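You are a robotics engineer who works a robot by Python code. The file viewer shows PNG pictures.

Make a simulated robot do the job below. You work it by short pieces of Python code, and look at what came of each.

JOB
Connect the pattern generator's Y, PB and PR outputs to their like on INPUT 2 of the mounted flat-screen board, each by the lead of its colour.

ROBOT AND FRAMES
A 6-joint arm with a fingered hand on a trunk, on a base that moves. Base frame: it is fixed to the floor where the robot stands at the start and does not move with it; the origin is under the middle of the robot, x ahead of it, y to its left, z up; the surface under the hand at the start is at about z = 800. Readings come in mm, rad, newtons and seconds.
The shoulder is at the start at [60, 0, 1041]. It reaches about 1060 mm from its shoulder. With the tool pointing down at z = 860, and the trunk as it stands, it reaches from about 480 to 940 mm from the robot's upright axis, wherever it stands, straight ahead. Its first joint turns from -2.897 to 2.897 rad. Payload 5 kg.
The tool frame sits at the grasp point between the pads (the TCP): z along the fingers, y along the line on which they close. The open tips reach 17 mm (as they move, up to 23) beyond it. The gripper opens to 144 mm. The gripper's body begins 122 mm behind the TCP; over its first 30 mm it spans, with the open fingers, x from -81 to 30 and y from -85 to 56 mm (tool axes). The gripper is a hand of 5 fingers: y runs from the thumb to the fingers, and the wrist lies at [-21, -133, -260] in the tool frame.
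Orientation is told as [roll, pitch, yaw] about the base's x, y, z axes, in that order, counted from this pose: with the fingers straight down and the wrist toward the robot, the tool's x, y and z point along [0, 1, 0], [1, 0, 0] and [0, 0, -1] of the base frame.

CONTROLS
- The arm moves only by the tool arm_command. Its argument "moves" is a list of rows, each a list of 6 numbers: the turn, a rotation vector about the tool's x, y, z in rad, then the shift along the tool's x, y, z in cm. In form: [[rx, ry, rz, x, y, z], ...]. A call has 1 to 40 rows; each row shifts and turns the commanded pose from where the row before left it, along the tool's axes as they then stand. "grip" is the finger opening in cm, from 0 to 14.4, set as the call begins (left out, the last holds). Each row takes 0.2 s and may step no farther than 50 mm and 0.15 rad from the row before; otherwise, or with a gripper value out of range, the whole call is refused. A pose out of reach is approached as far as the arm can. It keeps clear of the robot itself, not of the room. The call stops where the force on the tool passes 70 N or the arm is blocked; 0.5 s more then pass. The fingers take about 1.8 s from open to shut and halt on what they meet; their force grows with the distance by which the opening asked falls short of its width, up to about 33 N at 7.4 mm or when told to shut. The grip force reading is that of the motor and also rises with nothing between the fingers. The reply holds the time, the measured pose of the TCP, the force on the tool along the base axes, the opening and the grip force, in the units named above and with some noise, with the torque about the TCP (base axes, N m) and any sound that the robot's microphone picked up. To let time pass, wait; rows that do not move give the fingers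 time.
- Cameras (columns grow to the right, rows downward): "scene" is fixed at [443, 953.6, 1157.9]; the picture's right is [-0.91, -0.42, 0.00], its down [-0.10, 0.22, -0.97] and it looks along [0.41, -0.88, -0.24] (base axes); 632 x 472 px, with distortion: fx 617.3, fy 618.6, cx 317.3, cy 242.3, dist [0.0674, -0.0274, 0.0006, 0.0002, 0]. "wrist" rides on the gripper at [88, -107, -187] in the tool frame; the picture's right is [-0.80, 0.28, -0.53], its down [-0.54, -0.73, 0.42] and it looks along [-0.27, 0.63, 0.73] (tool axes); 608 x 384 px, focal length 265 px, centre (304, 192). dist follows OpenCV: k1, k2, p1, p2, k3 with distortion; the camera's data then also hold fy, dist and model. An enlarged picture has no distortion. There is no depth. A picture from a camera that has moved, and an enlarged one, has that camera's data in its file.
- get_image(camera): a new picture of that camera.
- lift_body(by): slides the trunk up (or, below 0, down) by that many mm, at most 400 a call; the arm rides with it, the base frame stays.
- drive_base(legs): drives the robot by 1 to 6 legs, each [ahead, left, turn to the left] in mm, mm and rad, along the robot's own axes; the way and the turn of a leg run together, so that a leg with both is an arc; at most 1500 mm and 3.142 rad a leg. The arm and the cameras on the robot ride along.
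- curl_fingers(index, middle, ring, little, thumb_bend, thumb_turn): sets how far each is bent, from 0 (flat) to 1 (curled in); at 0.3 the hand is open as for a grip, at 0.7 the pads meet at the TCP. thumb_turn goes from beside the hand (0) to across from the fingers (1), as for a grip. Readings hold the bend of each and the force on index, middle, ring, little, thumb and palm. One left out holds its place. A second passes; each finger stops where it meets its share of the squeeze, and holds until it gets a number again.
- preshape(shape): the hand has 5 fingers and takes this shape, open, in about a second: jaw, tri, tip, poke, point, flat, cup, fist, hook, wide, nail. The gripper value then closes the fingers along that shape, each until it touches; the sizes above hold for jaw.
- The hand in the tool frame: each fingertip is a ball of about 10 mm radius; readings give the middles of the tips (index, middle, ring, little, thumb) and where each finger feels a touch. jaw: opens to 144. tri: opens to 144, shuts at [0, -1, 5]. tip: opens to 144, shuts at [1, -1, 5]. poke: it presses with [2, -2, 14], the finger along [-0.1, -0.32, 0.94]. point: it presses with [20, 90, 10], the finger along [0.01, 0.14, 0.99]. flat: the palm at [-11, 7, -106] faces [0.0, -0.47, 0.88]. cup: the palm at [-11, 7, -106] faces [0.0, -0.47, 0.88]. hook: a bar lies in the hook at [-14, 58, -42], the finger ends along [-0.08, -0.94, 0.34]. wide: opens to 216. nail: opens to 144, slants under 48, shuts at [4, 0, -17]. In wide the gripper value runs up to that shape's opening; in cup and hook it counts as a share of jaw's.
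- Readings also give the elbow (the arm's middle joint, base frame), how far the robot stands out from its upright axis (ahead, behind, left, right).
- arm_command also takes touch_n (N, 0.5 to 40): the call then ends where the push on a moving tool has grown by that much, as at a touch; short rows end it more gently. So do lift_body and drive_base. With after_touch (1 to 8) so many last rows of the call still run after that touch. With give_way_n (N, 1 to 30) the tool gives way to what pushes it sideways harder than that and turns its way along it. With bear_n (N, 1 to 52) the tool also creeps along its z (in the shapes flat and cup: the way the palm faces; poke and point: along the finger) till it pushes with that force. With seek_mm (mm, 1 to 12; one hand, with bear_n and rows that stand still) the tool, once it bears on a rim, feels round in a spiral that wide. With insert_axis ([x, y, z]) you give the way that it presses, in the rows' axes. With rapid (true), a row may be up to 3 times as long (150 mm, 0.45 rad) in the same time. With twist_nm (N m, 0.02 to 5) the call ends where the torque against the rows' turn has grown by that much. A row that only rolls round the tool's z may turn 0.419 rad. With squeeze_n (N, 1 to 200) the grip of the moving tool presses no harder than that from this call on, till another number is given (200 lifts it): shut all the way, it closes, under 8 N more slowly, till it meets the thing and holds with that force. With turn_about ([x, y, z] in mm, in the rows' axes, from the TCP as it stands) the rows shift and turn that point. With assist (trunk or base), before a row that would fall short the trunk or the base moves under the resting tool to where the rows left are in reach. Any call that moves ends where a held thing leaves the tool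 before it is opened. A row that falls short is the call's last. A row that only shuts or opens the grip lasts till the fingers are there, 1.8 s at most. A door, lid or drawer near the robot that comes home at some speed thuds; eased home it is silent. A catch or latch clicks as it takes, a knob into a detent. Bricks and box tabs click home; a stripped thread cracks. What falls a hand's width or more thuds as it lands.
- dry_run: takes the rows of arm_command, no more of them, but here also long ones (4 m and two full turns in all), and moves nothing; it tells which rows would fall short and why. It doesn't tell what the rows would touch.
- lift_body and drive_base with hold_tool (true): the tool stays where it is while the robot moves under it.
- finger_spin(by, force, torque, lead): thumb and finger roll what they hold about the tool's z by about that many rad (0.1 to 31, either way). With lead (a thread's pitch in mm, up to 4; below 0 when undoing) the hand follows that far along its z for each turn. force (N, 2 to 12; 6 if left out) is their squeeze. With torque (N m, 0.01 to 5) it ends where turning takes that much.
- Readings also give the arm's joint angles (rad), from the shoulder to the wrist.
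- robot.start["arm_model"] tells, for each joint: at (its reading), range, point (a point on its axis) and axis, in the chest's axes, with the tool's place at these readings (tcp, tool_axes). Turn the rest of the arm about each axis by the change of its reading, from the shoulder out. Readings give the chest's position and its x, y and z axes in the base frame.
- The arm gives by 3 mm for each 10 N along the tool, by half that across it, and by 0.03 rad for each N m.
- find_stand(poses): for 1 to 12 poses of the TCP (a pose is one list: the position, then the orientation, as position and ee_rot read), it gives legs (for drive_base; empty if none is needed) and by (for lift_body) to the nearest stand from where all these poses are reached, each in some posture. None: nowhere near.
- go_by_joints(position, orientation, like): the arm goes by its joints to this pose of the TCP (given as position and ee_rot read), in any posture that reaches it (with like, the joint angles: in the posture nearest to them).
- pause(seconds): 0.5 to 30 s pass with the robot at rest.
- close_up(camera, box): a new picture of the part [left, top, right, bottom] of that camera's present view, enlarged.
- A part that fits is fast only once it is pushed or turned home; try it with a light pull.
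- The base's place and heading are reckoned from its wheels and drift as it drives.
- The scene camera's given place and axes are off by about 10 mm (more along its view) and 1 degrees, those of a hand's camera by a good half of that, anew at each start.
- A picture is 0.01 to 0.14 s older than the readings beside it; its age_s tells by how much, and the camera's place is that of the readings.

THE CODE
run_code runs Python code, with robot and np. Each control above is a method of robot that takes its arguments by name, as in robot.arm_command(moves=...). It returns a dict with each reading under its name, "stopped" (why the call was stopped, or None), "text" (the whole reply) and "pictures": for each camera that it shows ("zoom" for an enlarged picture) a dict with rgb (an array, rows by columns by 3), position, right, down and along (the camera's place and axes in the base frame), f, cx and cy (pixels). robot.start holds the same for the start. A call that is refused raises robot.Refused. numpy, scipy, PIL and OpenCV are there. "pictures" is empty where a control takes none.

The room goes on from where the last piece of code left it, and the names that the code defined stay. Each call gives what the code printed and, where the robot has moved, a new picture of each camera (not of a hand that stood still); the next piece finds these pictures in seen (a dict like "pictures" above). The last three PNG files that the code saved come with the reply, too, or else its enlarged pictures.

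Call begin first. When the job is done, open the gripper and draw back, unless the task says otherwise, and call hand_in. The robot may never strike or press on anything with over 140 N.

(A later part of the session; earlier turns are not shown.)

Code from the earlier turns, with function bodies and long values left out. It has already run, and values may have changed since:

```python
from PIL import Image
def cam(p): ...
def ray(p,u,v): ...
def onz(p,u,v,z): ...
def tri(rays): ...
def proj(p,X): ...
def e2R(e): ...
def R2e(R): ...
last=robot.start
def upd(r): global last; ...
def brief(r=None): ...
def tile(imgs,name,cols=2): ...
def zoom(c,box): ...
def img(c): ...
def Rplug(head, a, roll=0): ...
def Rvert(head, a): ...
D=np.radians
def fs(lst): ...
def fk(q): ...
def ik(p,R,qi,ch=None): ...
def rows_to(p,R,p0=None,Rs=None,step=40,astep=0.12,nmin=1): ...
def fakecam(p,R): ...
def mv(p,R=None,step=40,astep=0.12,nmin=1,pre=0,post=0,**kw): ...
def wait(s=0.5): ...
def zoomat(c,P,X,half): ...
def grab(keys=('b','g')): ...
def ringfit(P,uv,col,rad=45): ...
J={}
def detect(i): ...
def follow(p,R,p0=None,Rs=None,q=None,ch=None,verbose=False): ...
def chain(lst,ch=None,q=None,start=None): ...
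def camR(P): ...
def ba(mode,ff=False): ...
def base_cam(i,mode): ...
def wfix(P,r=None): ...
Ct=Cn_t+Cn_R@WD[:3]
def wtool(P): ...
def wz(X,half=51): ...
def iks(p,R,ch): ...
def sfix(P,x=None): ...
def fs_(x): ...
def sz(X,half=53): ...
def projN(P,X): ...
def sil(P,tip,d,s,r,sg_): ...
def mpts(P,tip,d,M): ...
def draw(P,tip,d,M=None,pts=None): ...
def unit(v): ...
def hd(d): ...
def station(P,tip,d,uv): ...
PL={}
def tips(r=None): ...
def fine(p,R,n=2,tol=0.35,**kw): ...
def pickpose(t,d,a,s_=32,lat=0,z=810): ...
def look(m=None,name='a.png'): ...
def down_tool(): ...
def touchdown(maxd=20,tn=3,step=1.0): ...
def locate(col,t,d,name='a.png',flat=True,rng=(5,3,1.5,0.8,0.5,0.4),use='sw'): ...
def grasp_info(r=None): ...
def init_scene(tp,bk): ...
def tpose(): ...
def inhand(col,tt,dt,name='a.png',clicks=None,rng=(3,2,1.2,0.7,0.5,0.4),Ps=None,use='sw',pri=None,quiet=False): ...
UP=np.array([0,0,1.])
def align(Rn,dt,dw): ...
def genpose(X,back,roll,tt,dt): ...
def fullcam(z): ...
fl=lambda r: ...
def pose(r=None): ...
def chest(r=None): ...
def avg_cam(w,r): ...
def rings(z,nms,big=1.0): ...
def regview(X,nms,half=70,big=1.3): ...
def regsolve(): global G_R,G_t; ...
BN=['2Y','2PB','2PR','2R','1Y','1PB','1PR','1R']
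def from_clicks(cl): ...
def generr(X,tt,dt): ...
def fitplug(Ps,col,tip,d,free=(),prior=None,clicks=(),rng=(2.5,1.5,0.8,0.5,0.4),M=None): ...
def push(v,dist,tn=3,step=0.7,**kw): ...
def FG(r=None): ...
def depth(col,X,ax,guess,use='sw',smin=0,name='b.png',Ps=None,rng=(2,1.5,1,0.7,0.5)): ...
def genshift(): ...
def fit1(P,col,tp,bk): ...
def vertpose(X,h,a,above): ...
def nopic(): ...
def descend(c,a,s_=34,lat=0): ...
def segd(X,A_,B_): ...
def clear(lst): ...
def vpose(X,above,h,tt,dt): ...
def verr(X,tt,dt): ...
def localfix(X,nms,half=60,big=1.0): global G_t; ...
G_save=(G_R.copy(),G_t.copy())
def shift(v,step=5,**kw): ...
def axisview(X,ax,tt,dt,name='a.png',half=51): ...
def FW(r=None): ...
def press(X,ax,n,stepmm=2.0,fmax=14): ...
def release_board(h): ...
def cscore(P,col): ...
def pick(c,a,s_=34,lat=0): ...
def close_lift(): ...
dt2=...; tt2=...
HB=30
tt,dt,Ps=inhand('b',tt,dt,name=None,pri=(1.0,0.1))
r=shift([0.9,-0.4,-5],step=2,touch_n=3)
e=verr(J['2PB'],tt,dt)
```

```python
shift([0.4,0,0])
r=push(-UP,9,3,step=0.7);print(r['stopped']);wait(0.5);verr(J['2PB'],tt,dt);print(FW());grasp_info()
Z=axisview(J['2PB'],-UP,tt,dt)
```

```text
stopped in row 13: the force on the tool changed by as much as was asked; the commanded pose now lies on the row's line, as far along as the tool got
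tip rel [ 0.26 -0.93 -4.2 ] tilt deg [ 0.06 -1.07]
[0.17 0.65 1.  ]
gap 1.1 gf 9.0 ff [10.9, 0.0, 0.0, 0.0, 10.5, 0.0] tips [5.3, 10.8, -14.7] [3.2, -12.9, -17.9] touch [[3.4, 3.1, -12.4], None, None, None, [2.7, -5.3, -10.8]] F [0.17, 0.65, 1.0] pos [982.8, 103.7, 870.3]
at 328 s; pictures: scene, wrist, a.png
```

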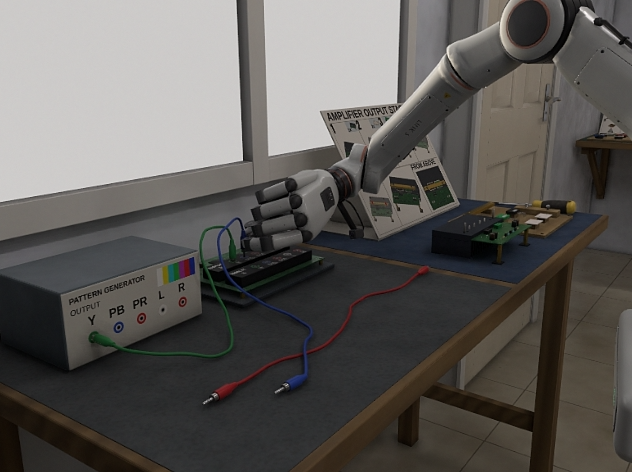

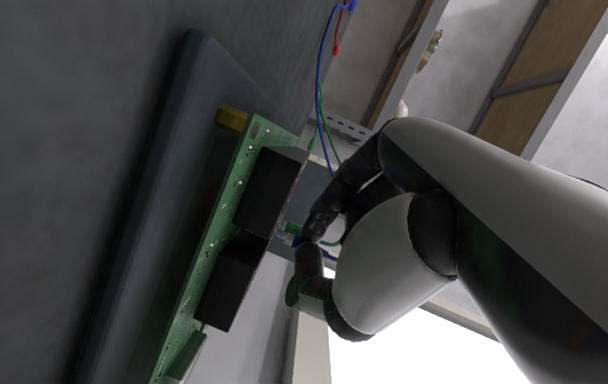

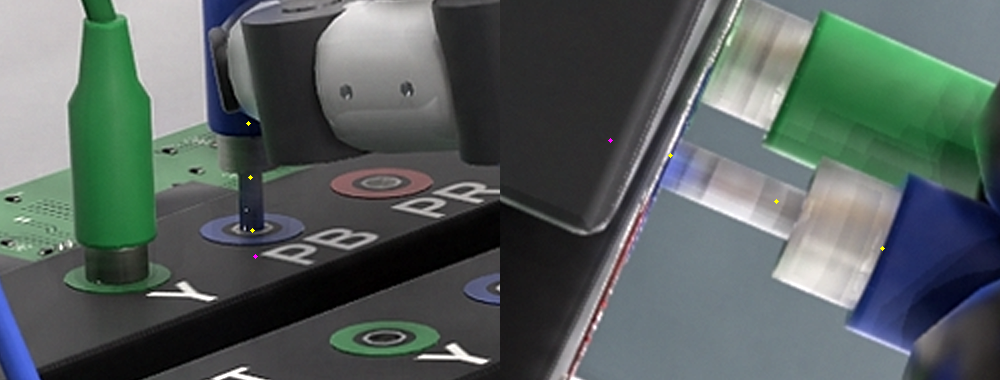

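```python
def press(X,ax,n,stepmm=2.0,fmax=14,dmax=99):
    lat=np.zeros(3)
    for i in range(n):
        p,R=pose();r=upd(robot.arm_command(moves=rows_to(p+ax*stepmm+lat,R,step=0.5),touch_n=8));r2=wait(0.5)
        p,R=tpose();e=p+R@tt-X;F=FW();Fa=-F@ax;Fl=F+Fa*ax;lat=np.clip(Fl*0.2,-0.5,0.5)
        print('nom depth %.1f'%(e@ax),'Fa %.1f'%Fa,'Flat',Fl,'T',last['torque'],'ff',last['finger forces'],r['stopped'] and r['stopped'][:40], r.get('heard'),r2.get('heard'))
        if Fa>fmax or e@ax>dmax or (r['stopped'] and 'left' in r['stopped']): break
press(J['2PB'],-UP,9,2.0,14,18)
Z=axisview(J['2PB'],-UP,tt,dt)
```

```text
nom depth 6.2 Fa 2.6 Flat [0.12 0.47 0.  ] T [-0.01, -0.01, -0.03] ff [17.1, 0.1, 0.0, 0.0, 16.3, 0.0] None None None
nom depth 7.9 Fa 4.0 Flat [0.02 1.3  0.  ] T [0.02, 0.07, -0.04] ff [17.9, 0.0, 0.0, 0.0, 16.2, 0.0] None None None
nom depth 8.8 Fa 6.5 Flat [-0.64  1.94  0.  ] T [0.0, 0.05, -0.02] ff [18.3, 0.1, 0.0, 0.0, 16.2, 0.0] None None None
nom depth 9.9 Fa 9.4 Flat [-0.09  0.11  0.  ] T [-0.04, 0.06, -0.03] ff [18.4, 0.0, 0.0, 0.1, 17.5, 0.1] None None None
nom depth 9.3 Fa 10.9 Flat [1.25 0.41 0.  ] T [-0.03, 0.07, -0.03] ff [18.4, 0.1, 0.0, 0.1, 18.3, 0.1] None None None
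nom depth 13.2 Fa 8.5 Flat [-0.09  0.54  0.  ] T [-0.04, 0.08, -0.01] ff [18.1, 0.0, 0.0, 0.0, 17.8, 0.1] None snap None
nom depth 14.3 Fa 10.4 Flat [-0.04  0.04  0.  ] T [-0.06, 0.06, -0.01] ff [18.2, 0.0, 0.1, 0.1, 17.9, 0.1] None None None
nom depth 15.8 Fa 14.4 Flat [-0.71  0.25  0.  ] T [-0.03, 0.13, 0.0] ff [18.7, 0.0, 0.1, 0.0, 18.0, 0.0] None None None
at 342 s; pictures: scene, wrist, a.png
```

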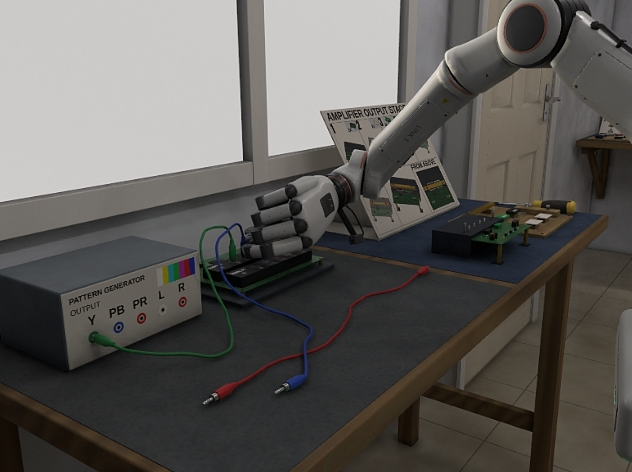

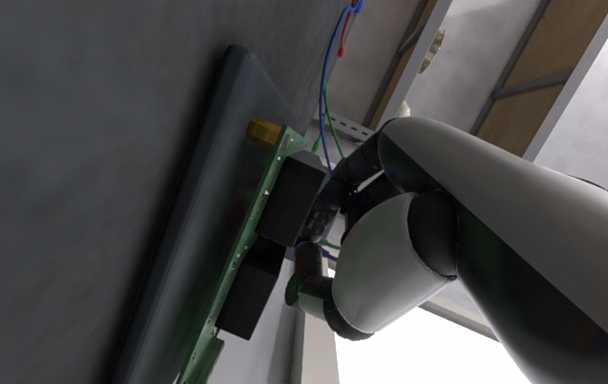

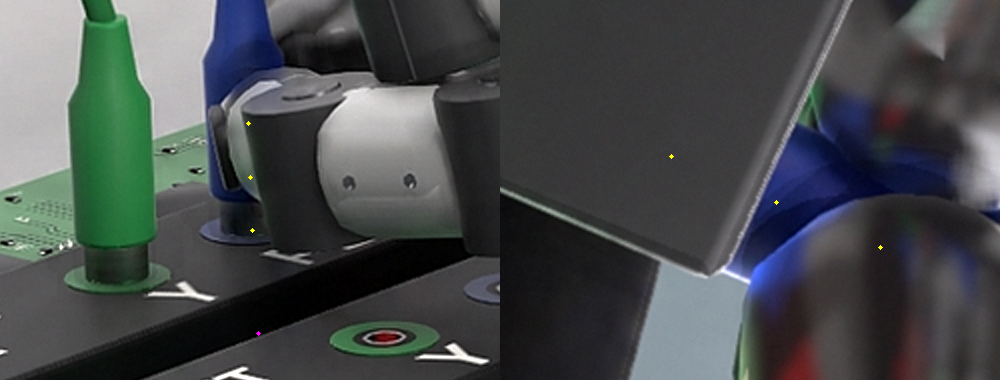

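```python
release_board(HB)
localfix(J['2PR'],BN,70)
t,d=depth('b',J['2PB'],-UP,14)
```

```text
[ 0.3 -0.1  9.2]
gap 24.1 gf 0.1 ff [0.0, 0.0, 0.0, 0.0, 0.1, 0.0] tips [4.1, 23.1, -16.1] [3.4, -24.2, -17.2] touch None F [-0.3, 0.23, -0.1] pos [983.4, 103.1, 860.5]
t 348.0 stop None pos [949.7, 85.3, 868.8] rot [-1.272, 0.012, 2.097] F [-1.2, -0.3, -0.5] T [0.0, 0.03, 0.0] gap 24.1 gf 0.2 ff [0.1, 0.0, 0.1, 0.1, 0.0, 0.0]
localfix ['2PR', '2R', '1R'] [0.08 0.31 0.5 ] rms 0.14
depth 13.72 off [-0.23 -0.47  0.  ] tilt 1.1 [35, 45]
at 350 s; pictures: scene, wrist, b.png
```

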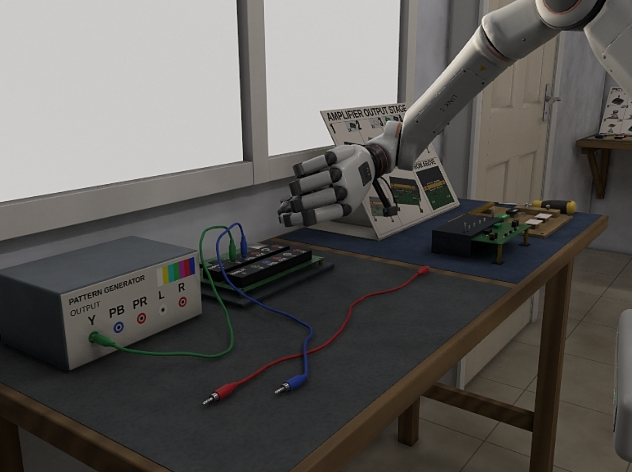

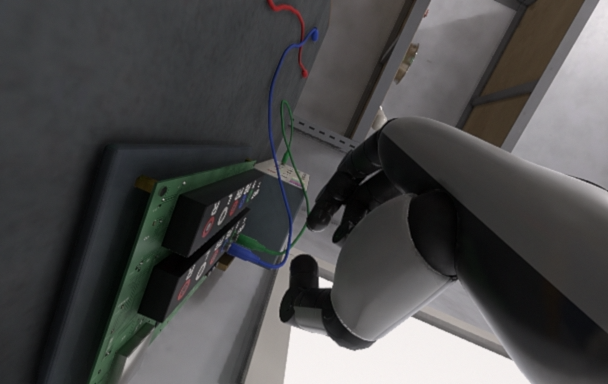

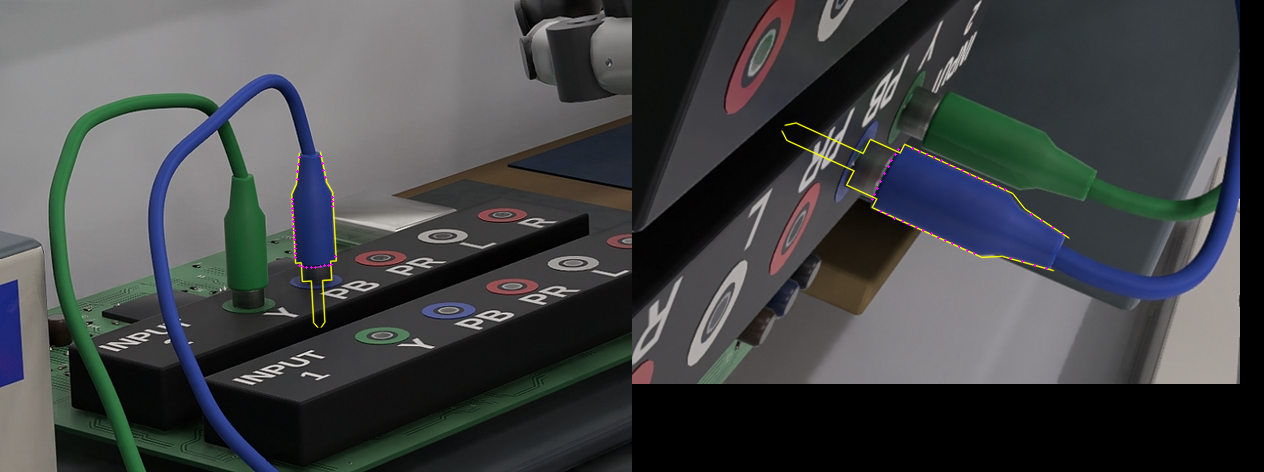

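```python
G_R,G_t=G_save[0].copy(),G_save[1].copy()
t,d=PL['rB'];t=t+d*3;p,R=pickpose(t,d,D(22),34,0,826)
ph=p+UP*45-d*25
pv=(np.array([850,60,960.]),pose()[1]);pm=(np.array([720,0,920.]),R)
chain([pv,pm,(ph,R),(p-UP*16,R)]);clear([pv,pm,(ph,R)])
mv(*pv,step=25);mv(*pm,step=25);mv(ph,R,step=20);upd(robot.arm_command(moves=[[0]*6],grip=2.2));wait(0.5);brief()
m=t-d*26;Ps=[sz(m),wz(m)]
for P in Ps: P['off']=0.3
t,d,M,ims,n=fitplug(Ps,'r',t,d,prior=lambda t_,dd:[(t_[2]-805.9)/1,dd[2]/0.03],rng=(3,2,1.2,0.8,0.5,0.4));print(t,hd(d),n);tile(ims,'a.png')
```

```text
[850.  60. 960.] [0.57 0.44 0.   1.83 0.65 1.9  1.99] {'marg': 0.73, 'm6': 1.82, 'err': 0.0, 'dq': 0.05}
[720.   0. 920.] [ 0.02  0.52  0.    1.44 -1.13  2.4   2.52] {'marg': 0.46, 'm6': 1.87, 'err': 0.0, 'dq': 0.05}
[703.78 -34.85 854.34] [ 0.08  0.55  0.    1.57 -0.99  2.12  2.68] {'marg': 0.32, 'm6': 2.12, 'err': 0.0, 'dq': 0.08}
[699.68 -59.51 793.3 ] [ 0.12  0.64  0.    1.6  -0.91  1.94  2.77] {'marg': 0.23, 'm6': 1.94, 'err': 0.0, 'dq': 0.05}
min wrist-sign, cam-sign, wrist z, cam z [ 179.76  143.41 1008.81  883.03] wrist end [ 707.35 -176.2  1057.93]
min wrist-sign, cam-sign, wrist z, cam z [ 259.47  202.77 1057.93  932.15] wrist end [ 870.36   93.49 1153.2 ]
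min wrist-sign, cam-sign, wrist z, cam z [ 348.91  256.49 1087.54 1063.03] wrist end [ 854.13   58.64 1087.54]
t 358.0 stop None pos [702.1, -33.8, 854.0] rot [0.385, -0.008, 2.973] F [-0.3, -1.1, -0.5] T [0.01, -0.01, 0.02] gap 21.8 gf 0.0 ff [0.1, 0.1, 0.1, 0.0, 0.1, 0.1]
[695.11 -90.1  805.78] [-100.14    0.01] [18, 41]
at 358 s; pictures: scene, wrist, a.png
```

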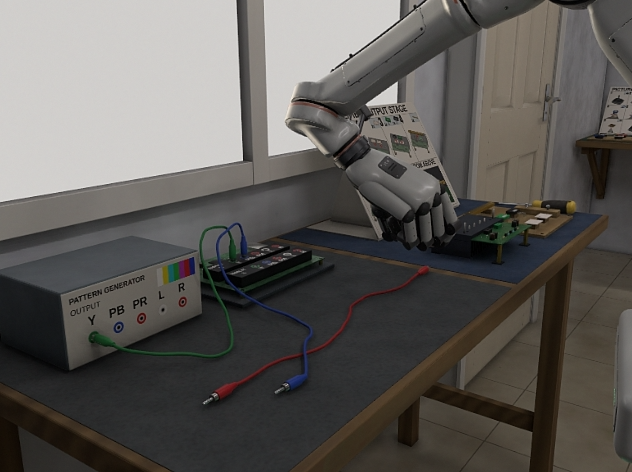

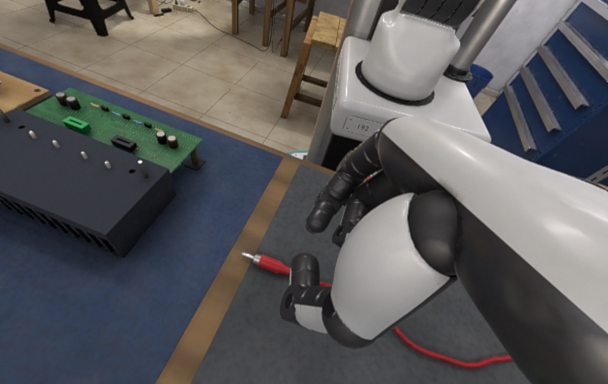

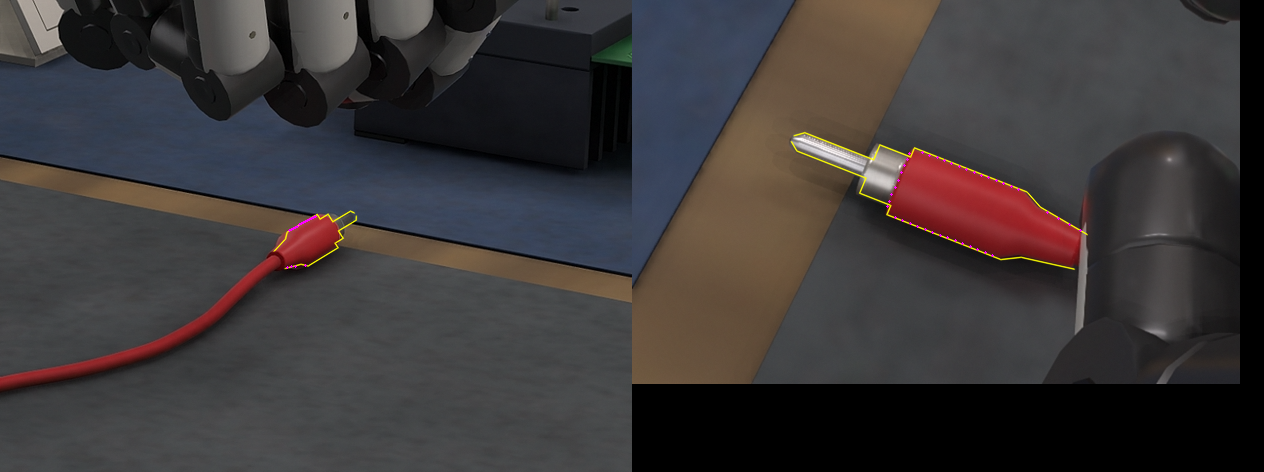

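```python
PL['rB']=(t,d)
descend('rB',23,34)
z2=wz(np.mean(tips(),0))
if pose()[0][2]<797.5:
    ok=close_lift();print(ok)
    P=wz(np.mean(tips(),0));P['off']=0.3
    tt,dt,Ps=inhand('r',np.array([35,-1,1.8]),unit([0.94,-0.02,0.34]),Ps=[P],pri=(0.7,0.1))
```

```text
t 365.5 stop stopped in row 18: the force on the tool changed by as much as was asked; the commanded pose now lies on the row's line, as far along as the tool got pos [699.6, -56.8, 795.4] rot [0.397, 0.0, 2.96] F [-0.6, -0.4, -1.0] T [0.01, 0.01, -0.01] gap 21.9 gf 0.1 ff [0.0, 0.1, 0.0, 0.0, 0.1, 0.0]
[679.29 -50.96 811.58] [723.3  -57.66 812.33] None
gap 4.5 gf 6.6 ff [4.0, 0.0, 0.1, 0.1, 6.0, 0.0] tips [4.4, 10.0, -15.7] [2.9, -15.0, -18.9] touch [[4.1, 1.5, -14.4], None, None, None, [0.4, -7.9, -13.1]] F [0.76, -1.05, 2.81] pos [699.7, -56.7, 794.0]
gap 3.9 gf 5.9 ff [3.9, 0.0, 0.0, 0.0, 3.9, 0.0] tips [4.4, 10.0, -15.7] [2.9, -15.0, -18.9] touch [[2.9, 1.5, -13.1], None, None, None, [1.8, -7.6, -14.5]] F [0.18, 0.28, 0.3] pos [699.7, -56.8, 807.9]
gap 2.4 gf 5.7 ff [5.1, 0.0, 0.1, 0.1, 5.1, 0.0] tips [4.4, 10.0, -15.7] [2.9, -15.0, -18.9] touch [[4.1, 1.8, -13.2], None, None, None, [3.2, -6.7, -12.9]] F [-0.09, -0.15, -0.14] pos [699.7, -56.7, 807.8]
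gap 1.1 gf 9.1 ff [8.2, 0.0, 0.1, 0.0, 8.0, 0.1] tips [4.6, 9.2, -14.5] [2.7, -14.2, -18.2] touch [[3.3, 1.9, -11.5], None, None, None, [3.6, -7.4, -12.2]] F [0.19, -0.19, -0.08] pos [699.7, -56.8, 807.8]
True
world [696.01 -90.15 817.55] [-97.97   1.69] tool [34.83 -2.07  3.02] [ 0.93 -0.04  0.36] a 21.1 [19]
at 373 s; pictures: scene, wrist, a.png
```

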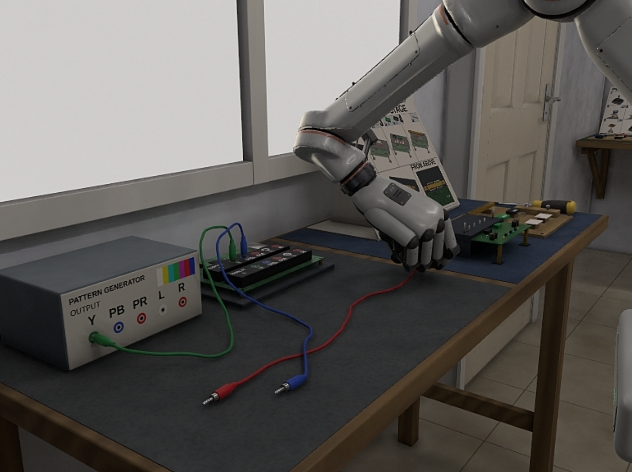

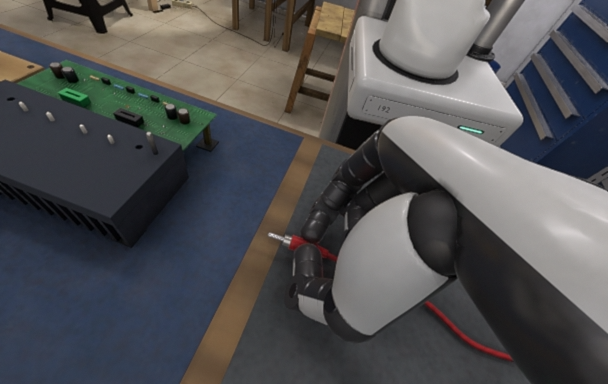

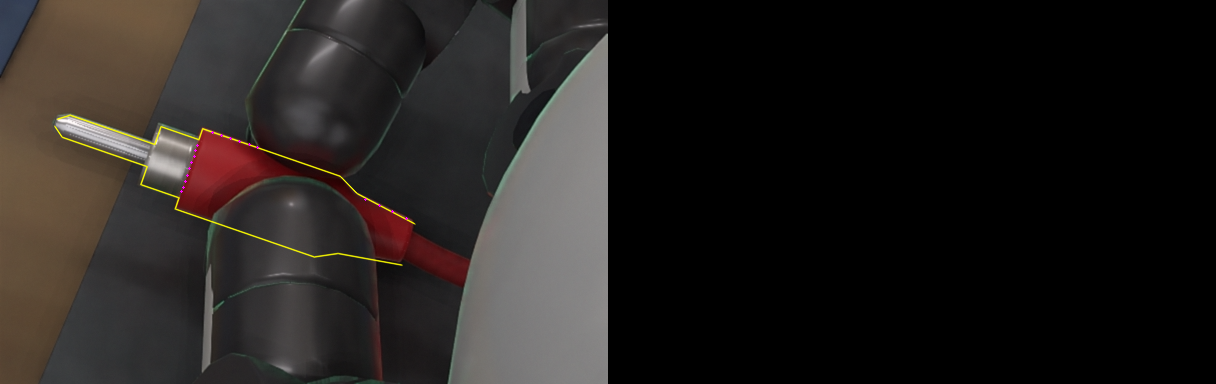

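```python
p0,Rs=pose()
w0=(p0+[8,20,40],Rs);w1=(np.array([750,0,915.]),Rs)
w2=vpose(np.array([870,40,840.]),65,HB,tt,dt)
chain([w0,w1,w2]);clear([w0,w1,w2,vpose(J['2PR'],50,HB,tt,dt),vpose(J['2PR'],-18,HB,tt,dt)])
for w_ in (w0,w1):
    r=mv(*w_,step=15)
    if r['stopped']: break
if not r['stopped']:
    r=mv(*w2,step=12,astep=0.08);wait(0.6);grasp_info()
    tt2,dt2,Ps=inhand('r',tt,dt,name='a.png',pri=(1.5,0.15))
```

```text
[707.64 -37.49 847.47] [ 0.08  0.58  0.    1.55 -0.99  2.12  2.7 ] {'marg': 0.26, 'm6': 2.03, 'err': 0.0, 'dq': 0.05}
[750.   0. 915.] [ 0.01  0.62  0.    1.3  -1.2   2.49  2.46] {'marg': 0.34, 'm6': 2.19, 'err': 0.0, 'dq': 0.09}
[878.05  45.45 938.65] [0.55 0.55 0.   1.7  0.63 1.9  2.1 ] {'marg': 0.4, 'm6': 1.88, 'err': 0.0, 'dq': 0.05}
min wrist-sign, cam-sign, wrist z, cam z [ 316.53  224.33 1039.13 1016.29] wrist end [ 859.98   56.62 1079.13]
min wrist-sign, cam-sign, wrist z, cam z [ 343.18  250.73 1079.13 1056.29] wrist end [ 902.34   94.11 1146.66]
min wrist-sign, cam-sign, wrist z, cam z [ 219.95  171.84 1046.17  919.8 ] wrist end [ 743.21 -191.17 1046.17]
min wrist-sign, cam-sign, wrist z, cam z [ 150.26  136.14 1031.02  904.66] wrist end [ 842.99 -163.76 1031.02]
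min wrist-sign, cam-sign, wrist z, cam z [121.81 122.64 963.02 836.66] wrist end [ 842.99 -163.76  963.02]
gap 1.3 gf 8.8 ff [8.8, 0.0, 0.1, 0.0, 8.5, 0.0] tips [4.6, 9.2, -14.5] [2.9, -15.1, -17.7] touch [[3.0, 1.8, -12.2], None, None, None, [1.0, -6.3, -10.8]] F [-0.04, -0.15, 0.06] pos [878.3, 47.2, 937.7]
world [865.88  39.55 903.79] [-173.29  -83.14] tool [37.03 -0.58 -0.1 ] [0.96 0.01 0.26] a 15.3 [28, 17]
at 381 s; pictures: scene, wrist, a.png
```

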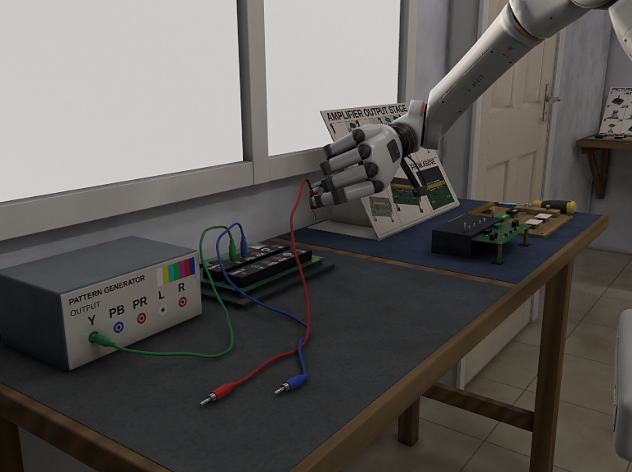

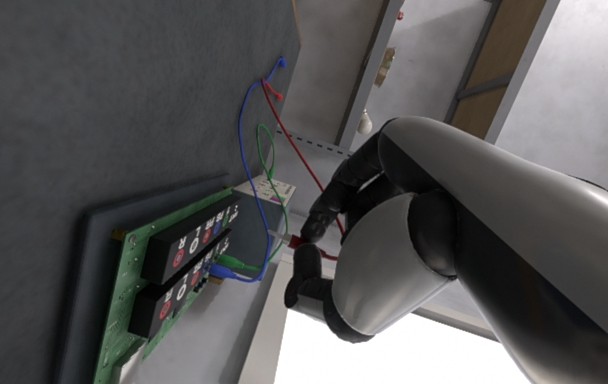

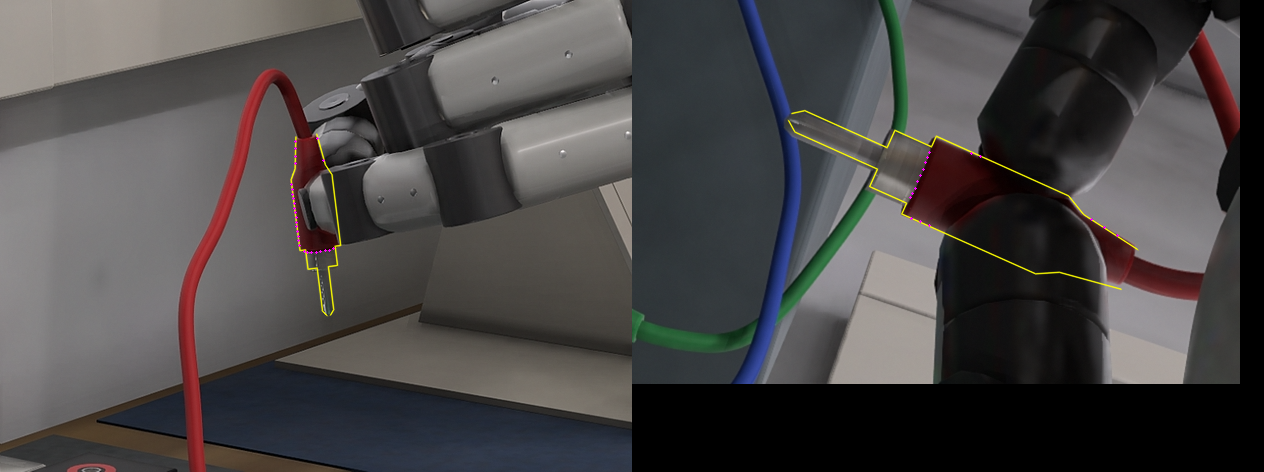

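```python
tt,dt=tt2,dt2
r=mv(*vpose(J['2PR'],50,HB,tt,dt),step=12,astep=0.04);wait(0.5)
r=mv(*vpose(J['2PR'],28,HB,tt,dt),step=6,touch_n=4);wait(0.5);grasp_info()
localfix(J['2PR'],BN,70);localfix(J['2PR'],BN,70)
tt,dt,Ps=inhand('r',tt,dt,name='a.png',pri=(1.5,0.15));e=verr(J['2PR'],tt,dt);print('cam',tpose()[0]+tpose()[1]@Ct)
```

```text
gap 1.3 gf 9.3 ff [8.5, 0.1, 0.0, 0.1, 8.1, 0.1] tips [4.6, 9.2, -14.5] [2.9, -15.1, -17.7] touch [[3.5, 1.9, -11.7], None, None, None, [1.2, -5.9, -11.3]] F [-0.15, -0.22, -0.13] pos [979.3, 73.0, 904.3]
localfix ['2PR', '2R'] [ 0.96 -1.53 -0.47] rms 0.16
localfix ['2PR', '2R'] [-0.2  -0.45  0.06] rms 0.12
world [970.96  63.66 867.82] [-46.92 -89.54] tool [37.63 -1.63 -0.98] [ 0.96 -0.01  0.26] a 15.3 [25, 22]
tip rel [ 1.18 -3.75 27.96] tilt deg [ 0.32 -0.34]
cam [ 853.88 -123.31  868.25]
at 387 s; pictures: scene, wrist, a.png
```

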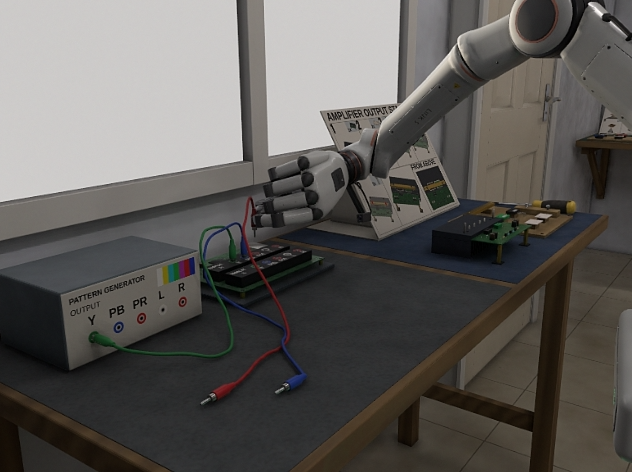

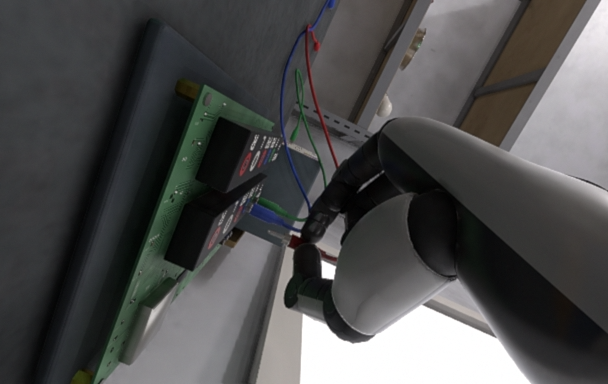

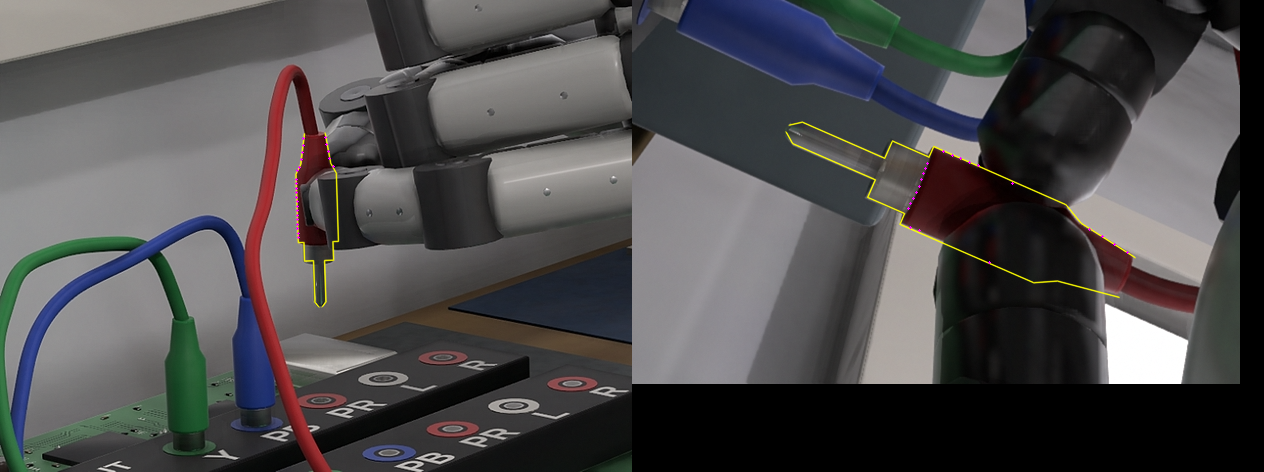

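```python
r=shift([-e[0],-e[1],6-e[2]],step=3,touch_n=3);print(r['stopped']);wait(0.5);e=verr(J['2PR'],tt,dt)
tt,dt,Ps=inhand('r',tt,dt,name=None,pri=(1.0,0.1));e=verr(J['2PR'],tt,dt)
Z=axisview(J['2PR'],-UP,tt,dt)
```

```text
None
tip rel [-1.14 -0.05  6.42] tilt deg [ 0.3  -0.31]
world [969.41  68.09 846.3 ] [-66.45 -88.92] tool [37.34 -1.39  0.02] [ 0.97 -0.02  0.26] a 15.0 [22, 20]
tip rel [-0.37  0.67  6.44] tilt deg [ 0.43 -0.99]
at 389 s; pictures: scene, wrist, a.png
```

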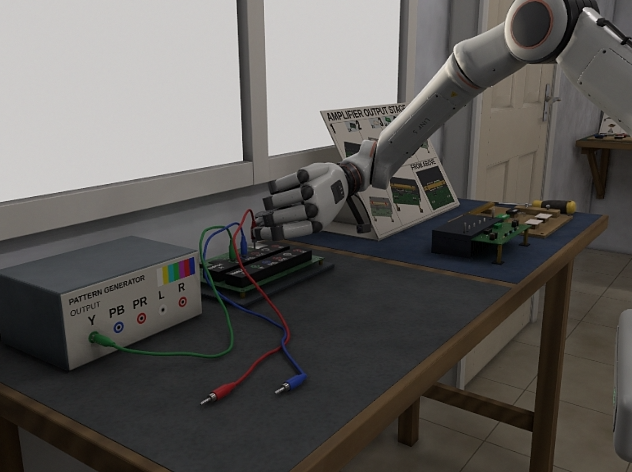

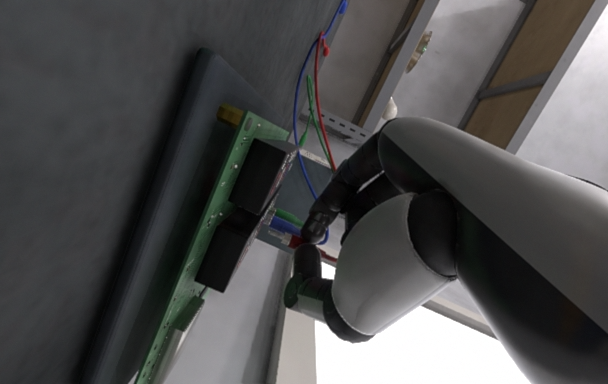

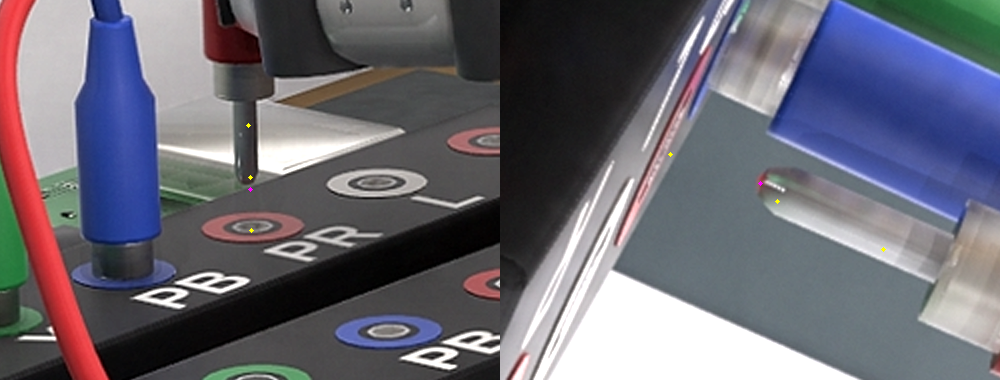

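```python
r=shift([-0.25,-0.85,-4],step=2,touch_n=3);print(r['stopped']);wait(0.5);e=verr(J['2PR'],tt,dt)
Z=axisview(J['2PR'],-UP,tt,dt)
```

```text
None
tip rel [ 0.74 -0.7   4.12] tilt deg [ 0.46 -0.97]
at 391 s; pictures: scene, wrist, a.png
```

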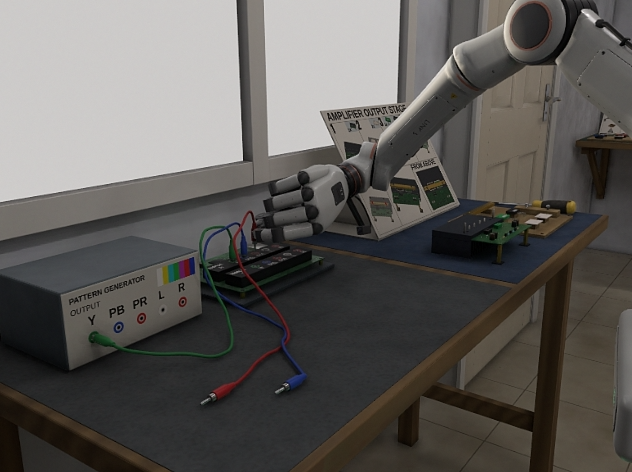

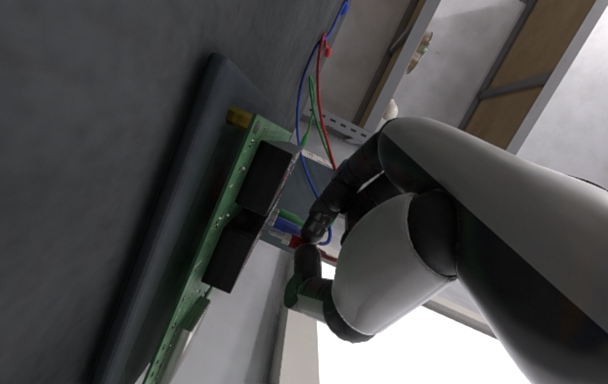

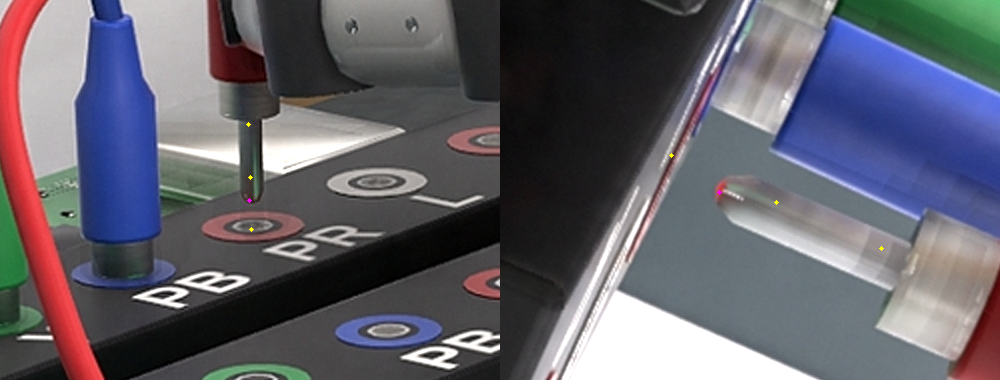

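```python
shift([-0.15,0.25,0])
r=push(-UP,9,3,step=0.7);print(r['stopped']);wait(0.5);verr(J['2PR'],tt,dt);print(FW());grasp_info()
Z=axisview(J['2PR'],-UP,tt,dt)
pc=tpose()[0]+tpose()[1]@Ct;print(pc);Image.fromarray(np.clip(sz(pc)['rgb']*1.4,0,255).astype(np.uint8)).save('b.png')
```

```text
stopped in row 13: the force on the tool changed by as much as was asked; the commanded pose now lies on the row's line, as far along as the tool got
tip rel [-1.14 -0.53 -4.08] tilt deg [ 0.47 -1.14]
[ 0.87 -1.35  0.61]
gap 0.6 gf 19.9 ff [16.6, 0.0, 0.0, 0.0, 18.0, 0.1] tips [4.6, 9.2, -14.5] [3.4, -14.5, -17.6] touch [[0.9, 1.9, -10.0], None, None, None, [3.3, -6.8, -8.6]] F [0.87, -1.35, 0.61] pos [975.5, 75.6, 872.0]
[ 851.   -120.95  836.56]
at 395 s; pictures: scene, wrist, a.png, b.png
```

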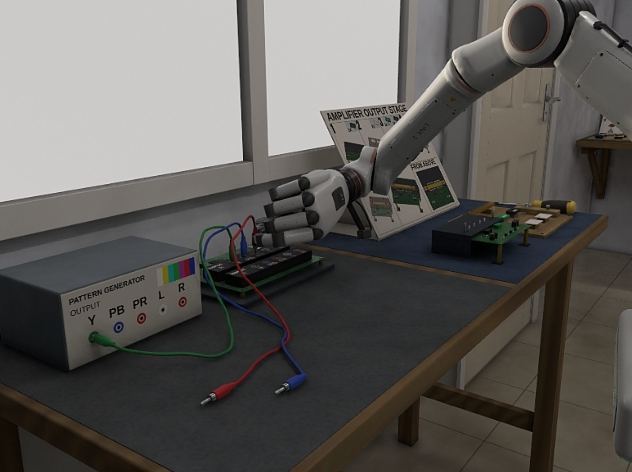

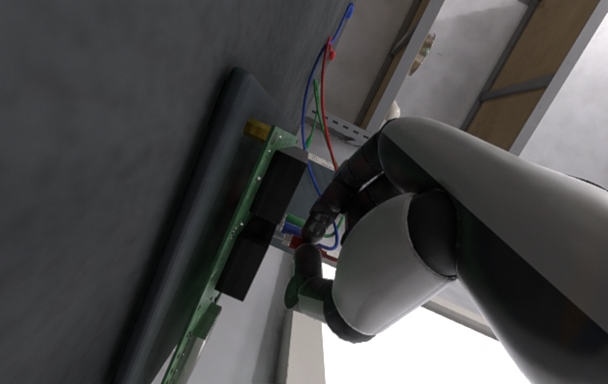

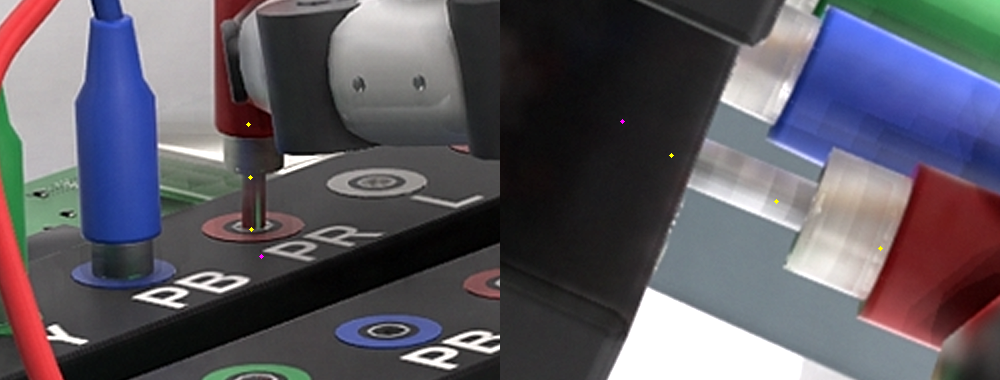

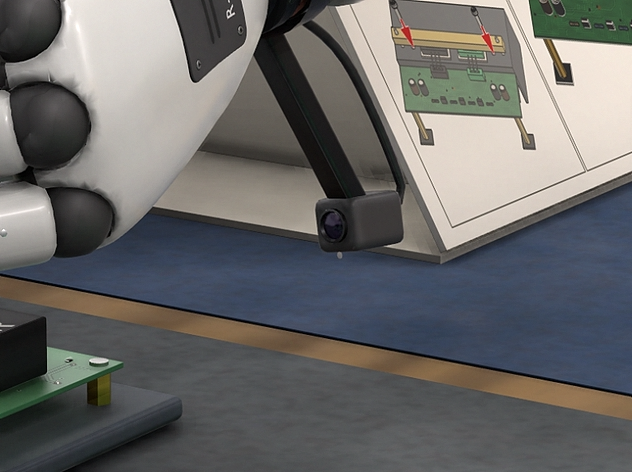

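```python
press(J['2PR'],-UP,10,2.0,14,18.5)
Z=axisview(J['2PR'],-UP,tt,dt)
```

```text
nom depth 5.5 Fa 3.1 Flat [-0.28  0.59  0.  ] T [-0.03, 0.03, 0.0] ff [19.2, 0.0, 0.0, 0.1, 17.9, 0.0] None None None
nom depth 8.0 Fa 3.2 Flat [-0.11  0.58  0.  ] T [-0.04, 0.03, -0.01] ff [19.9, 0.1, 0.0, 0.0, 18.7, 0.0] None None None
nom depth 8.5 Fa 4.7 Flat [ 0.21 -0.29  0.  ] T [-0.03, 0.02, -0.02] ff [19.8, 0.0, 0.0, 0.0, 19.2, 0.0] None None None
nom depth 9.8 Fa 7.4 Flat [ 0.12 -0.39  0.  ] T [-0.07, 0.04, -0.01] ff [19.9, 0.0, 0.1, 0.1, 18.8, 0.1] None None None
nom depth 11.2 Fa 9.9 Flat [ 0.24 -0.25  0.  ] T [-0.03, 0.1, -0.01] ff [18.2, 0.0, 0.1, 0.0, 18.8, 0.0] None None None
nom depth 11.8 Fa 12.6 Flat [0.65 0.11 0.  ] T [-0.06, 0.13, 0.01] ff [18.2, 0.0, 0.1, 0.1, 18.7, 0.0] None None None
nom depth 12.5 Fa 12.6 Flat [0.69 2.73 0.  ] T [0.06, 0.13, 0.01] ff [19.8, 0.0, 0.0, 0.0, 18.5, 0.0] None None None
nom depth 18.7 Fa 6.7 Flat [ 0.94 -1.27  0.  ] T [-0.11, 0.02, 0.02] ff [17.4, 0.0, 0.0, 0.1, 20.6, 0.0] None snap None
at 410 s; pictures: scene, wrist, a.png
```

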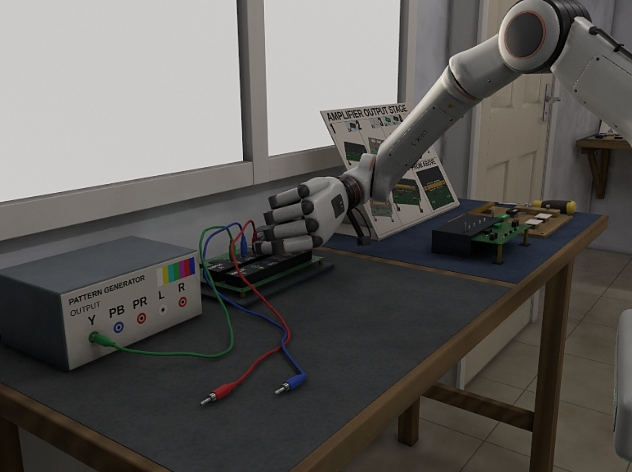

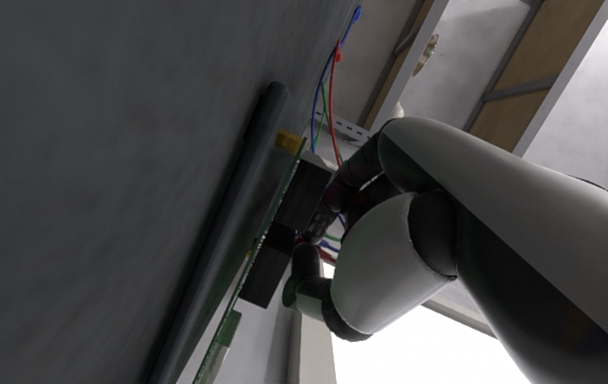

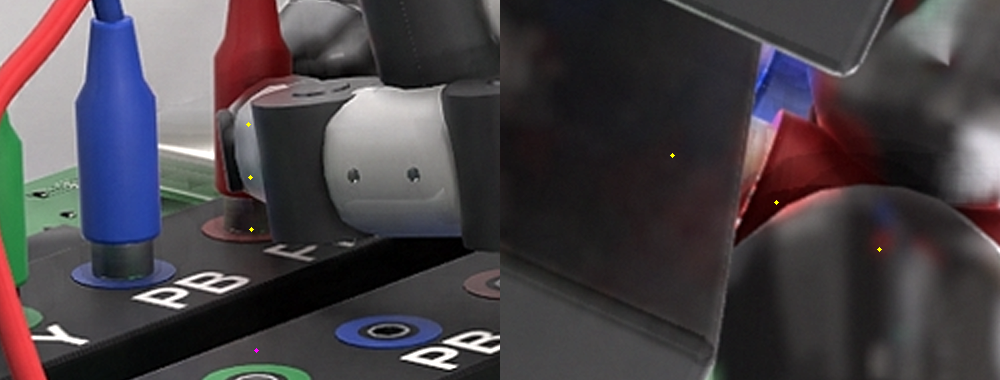

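```python
press(J['2PR'],-UP,4,1.6,12.5,22)
release_board(HB)
localfix(J['2PR'],BN,70)
t,d=depth('r',J['2PR'],-UP,14);print(t)
```

```text
nom depth 18.8 Fa 7.7 Flat [ 2.15 -1.52  0.  ] T [-0.11, 0.07, 0.03] ff [17.1, 0.0, 0.0, 0.0, 20.9, 0.0] None None None
nom depth 19.0 Fa 11.7 Flat [0.54 0.06 0.  ] T [-0.1, 0.11, 0.04] ff [18.6, 0.0, 0.1, 0.1, 19.5, 0.1] None None None
nom depth 19.9 Fa 15.2 Flat [-0.39  0.33  0.  ] T [-0.13, 0.16, -0.02] ff [19.2, 0.1, 0.0, 0.0, 19.1, 0.0] None None None
[-0.2 -0.1  7.2]
gap 25.0 gf 0.0 ff [0.0, 0.1, 0.0, 0.0, 0.0, 0.0] tips [4.3, 23.7, -15.5] [3.2, -24.0, -18.0] touch None F [0.13, -0.3, 0.2] pos [977.9, 76.2, 857.6]
t 419.9 stop None pos [945.9, 58.8, 865.4] rot [-1.305, 0.005, 2.095] F [0.3, -0.4, 0.2] T [0.01, 0.01, 0.03] gap 25.0 gf 0.0 ff [0.0, 0.1, 0.0, 0.0, 0.1, 0.0]
localfix ['2R', '1R'] [ 0.87 -0.11 -0.86] rms 0.09
depth 13.69 off [ 0.13 -0.89  0.  ] tilt 0.9 [49, 40]
[969.91  66.52 826.17]
at 422 s; pictures: scene, wrist, b.png
```

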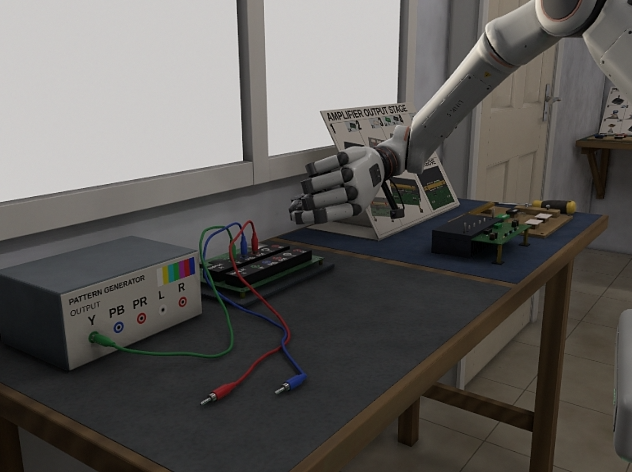

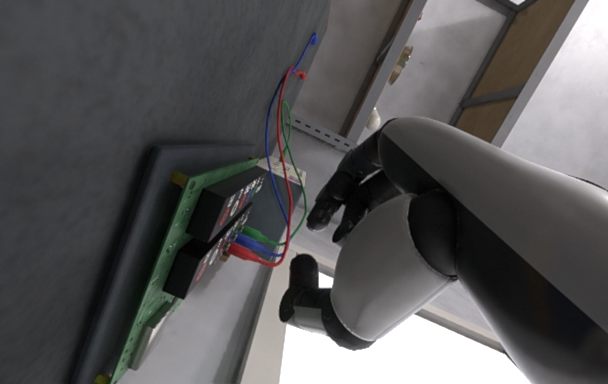

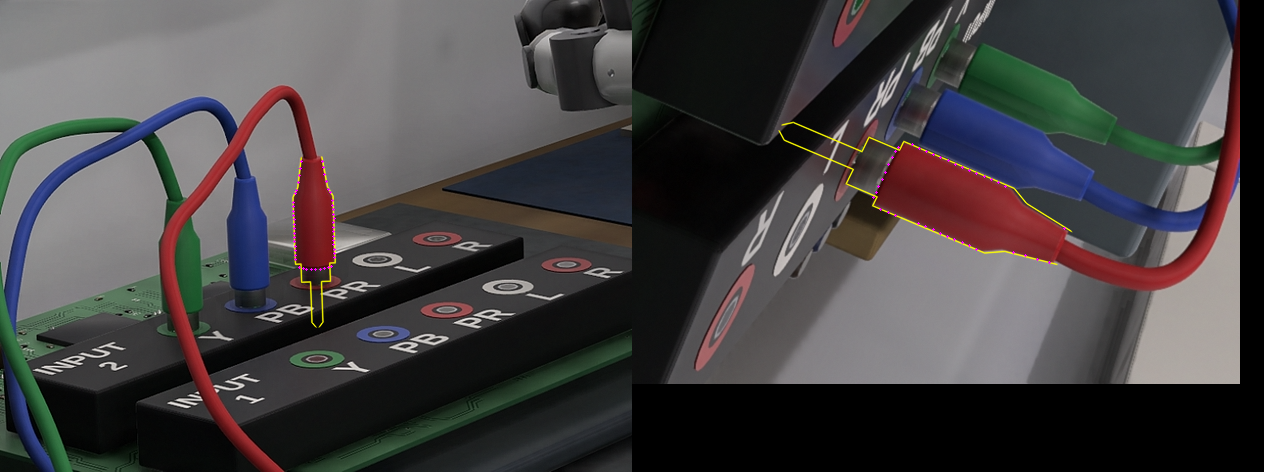

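```python
G_R,G_t=G_save[0].copy(),G_save[1].copy()
tb,db=init_scene((276,393),(308,375.5));tr,dr=init_scene((201,404),(237,383));print(tb,hd(db),tr,hd(dr))
pv=(np.array([850,20,1000.]),pose()[1]);pm=(np.array([780,60,1020.]),Rplug(D(-10),D(25)));pm2=(np.array([760,100,1000.]),Rplug(D(60),D(5)))
chain([pv,pm,pm2]);clear([pv,pm,pm2])
tt0,dt0=np.array([35.5,-1,1.]),unit([0.95,-0.01,0.32])
for bx,by,dz in [(243,290,-220),(255,350,-220),(243,290,-170)]:
    ch=(np.array([bx,by,1041+dz]),np.eye(3));print(bx,by,dz)
    for k,(p,R) in {'b':pickpose(tb,db,D(22),34,0,812),'r':pickpose(tr,dr,D(22),34,0,812),'PB':genpose(J['gPB'],-16,18,tt0,dt0),'PR':genpose(J['gPR'],-16,18,tt0,dt0)}.items():
        print('  ',k,*[q[[0,1,3,4,5,6]] for q in iks(p,R,ch)[:1]])
```

```text
[735.31 426.47 805.9 ] [73.5  0. ] [797.58 478.71 805.9 ] [78.59  0.  ]
[ 850.   20. 1000.] [0.63 0.44 0.   1.74 0.57 2.03 1.97] {'marg': 0.83, 'm6': 1.9, 'err': 0.0, 'dq': 0.04}
[ 780.   60. 1020.] [-0.26 -0.05  0.    1.95 -1.25  1.52  1.97] {'marg': 0.61, 'm6': 1.52, 'err': 0.0, 'dq': 0.04}
[ 760.  100. 1000.] [-0.07 -0.25  0.    2.12 -0.65  0.84  0.64] {'marg': 0.44, 'm6': 0.84, 'err': 0.0, 'dq': 0.08}
min wrist-sign, cam-sign, wrist z, cam z [ 170.87  123.7  1000.26  875.89] wrist end [ 704.3  -217.84 1089.09]
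min wrist-sign, cam-sign, wrist z, cam z [ 267.94  190.64 1089.09  964.71] wrist end [ 676.14  213.36 1246.77]
min wrist-sign, cam-sign, wrist z, cam z [ 575.96  503.15 1245.94 1196.3 ] wrist end [ 623.03  128.76 1257.18]
243 290 -220
   b [-0.12 -0.48  2.45 -0.05  0.5   0.35]
   r [-0.21 -0.23  2.26 -0.01  0.44  0.34]
   PB [-0.33  0.44  1.31 -0.93  1.63  1.85]
   PR [-0.27  0.38  1.38 -0.91  1.58  1.83]
255 350 -220
   b [ 0.11 -0.52  2.48  0.25  0.58 -0.13]
   r [-0.03 -0.29  2.31  0.26  0.49 -0.06]
   PB [-0.23  0.35  1.43 -0.9   1.54  1.81]
   PR [-0.17  0.31  1.49 -0.88  1.49  1.78]
243 290 -170
   b [-0.12 -0.41  2.53  0.04  0.33  0.35]
   r [-0.21 -0.16  2.33  0.09  0.28  0.32]
   PB [-0.33  0.46  1.4  -0.89  1.5   1.95]
   PR [-0.27  0.41  1.47 -0.87  1.45  1.93]
at 422 s; pictures: none, as the robot has not moved
```

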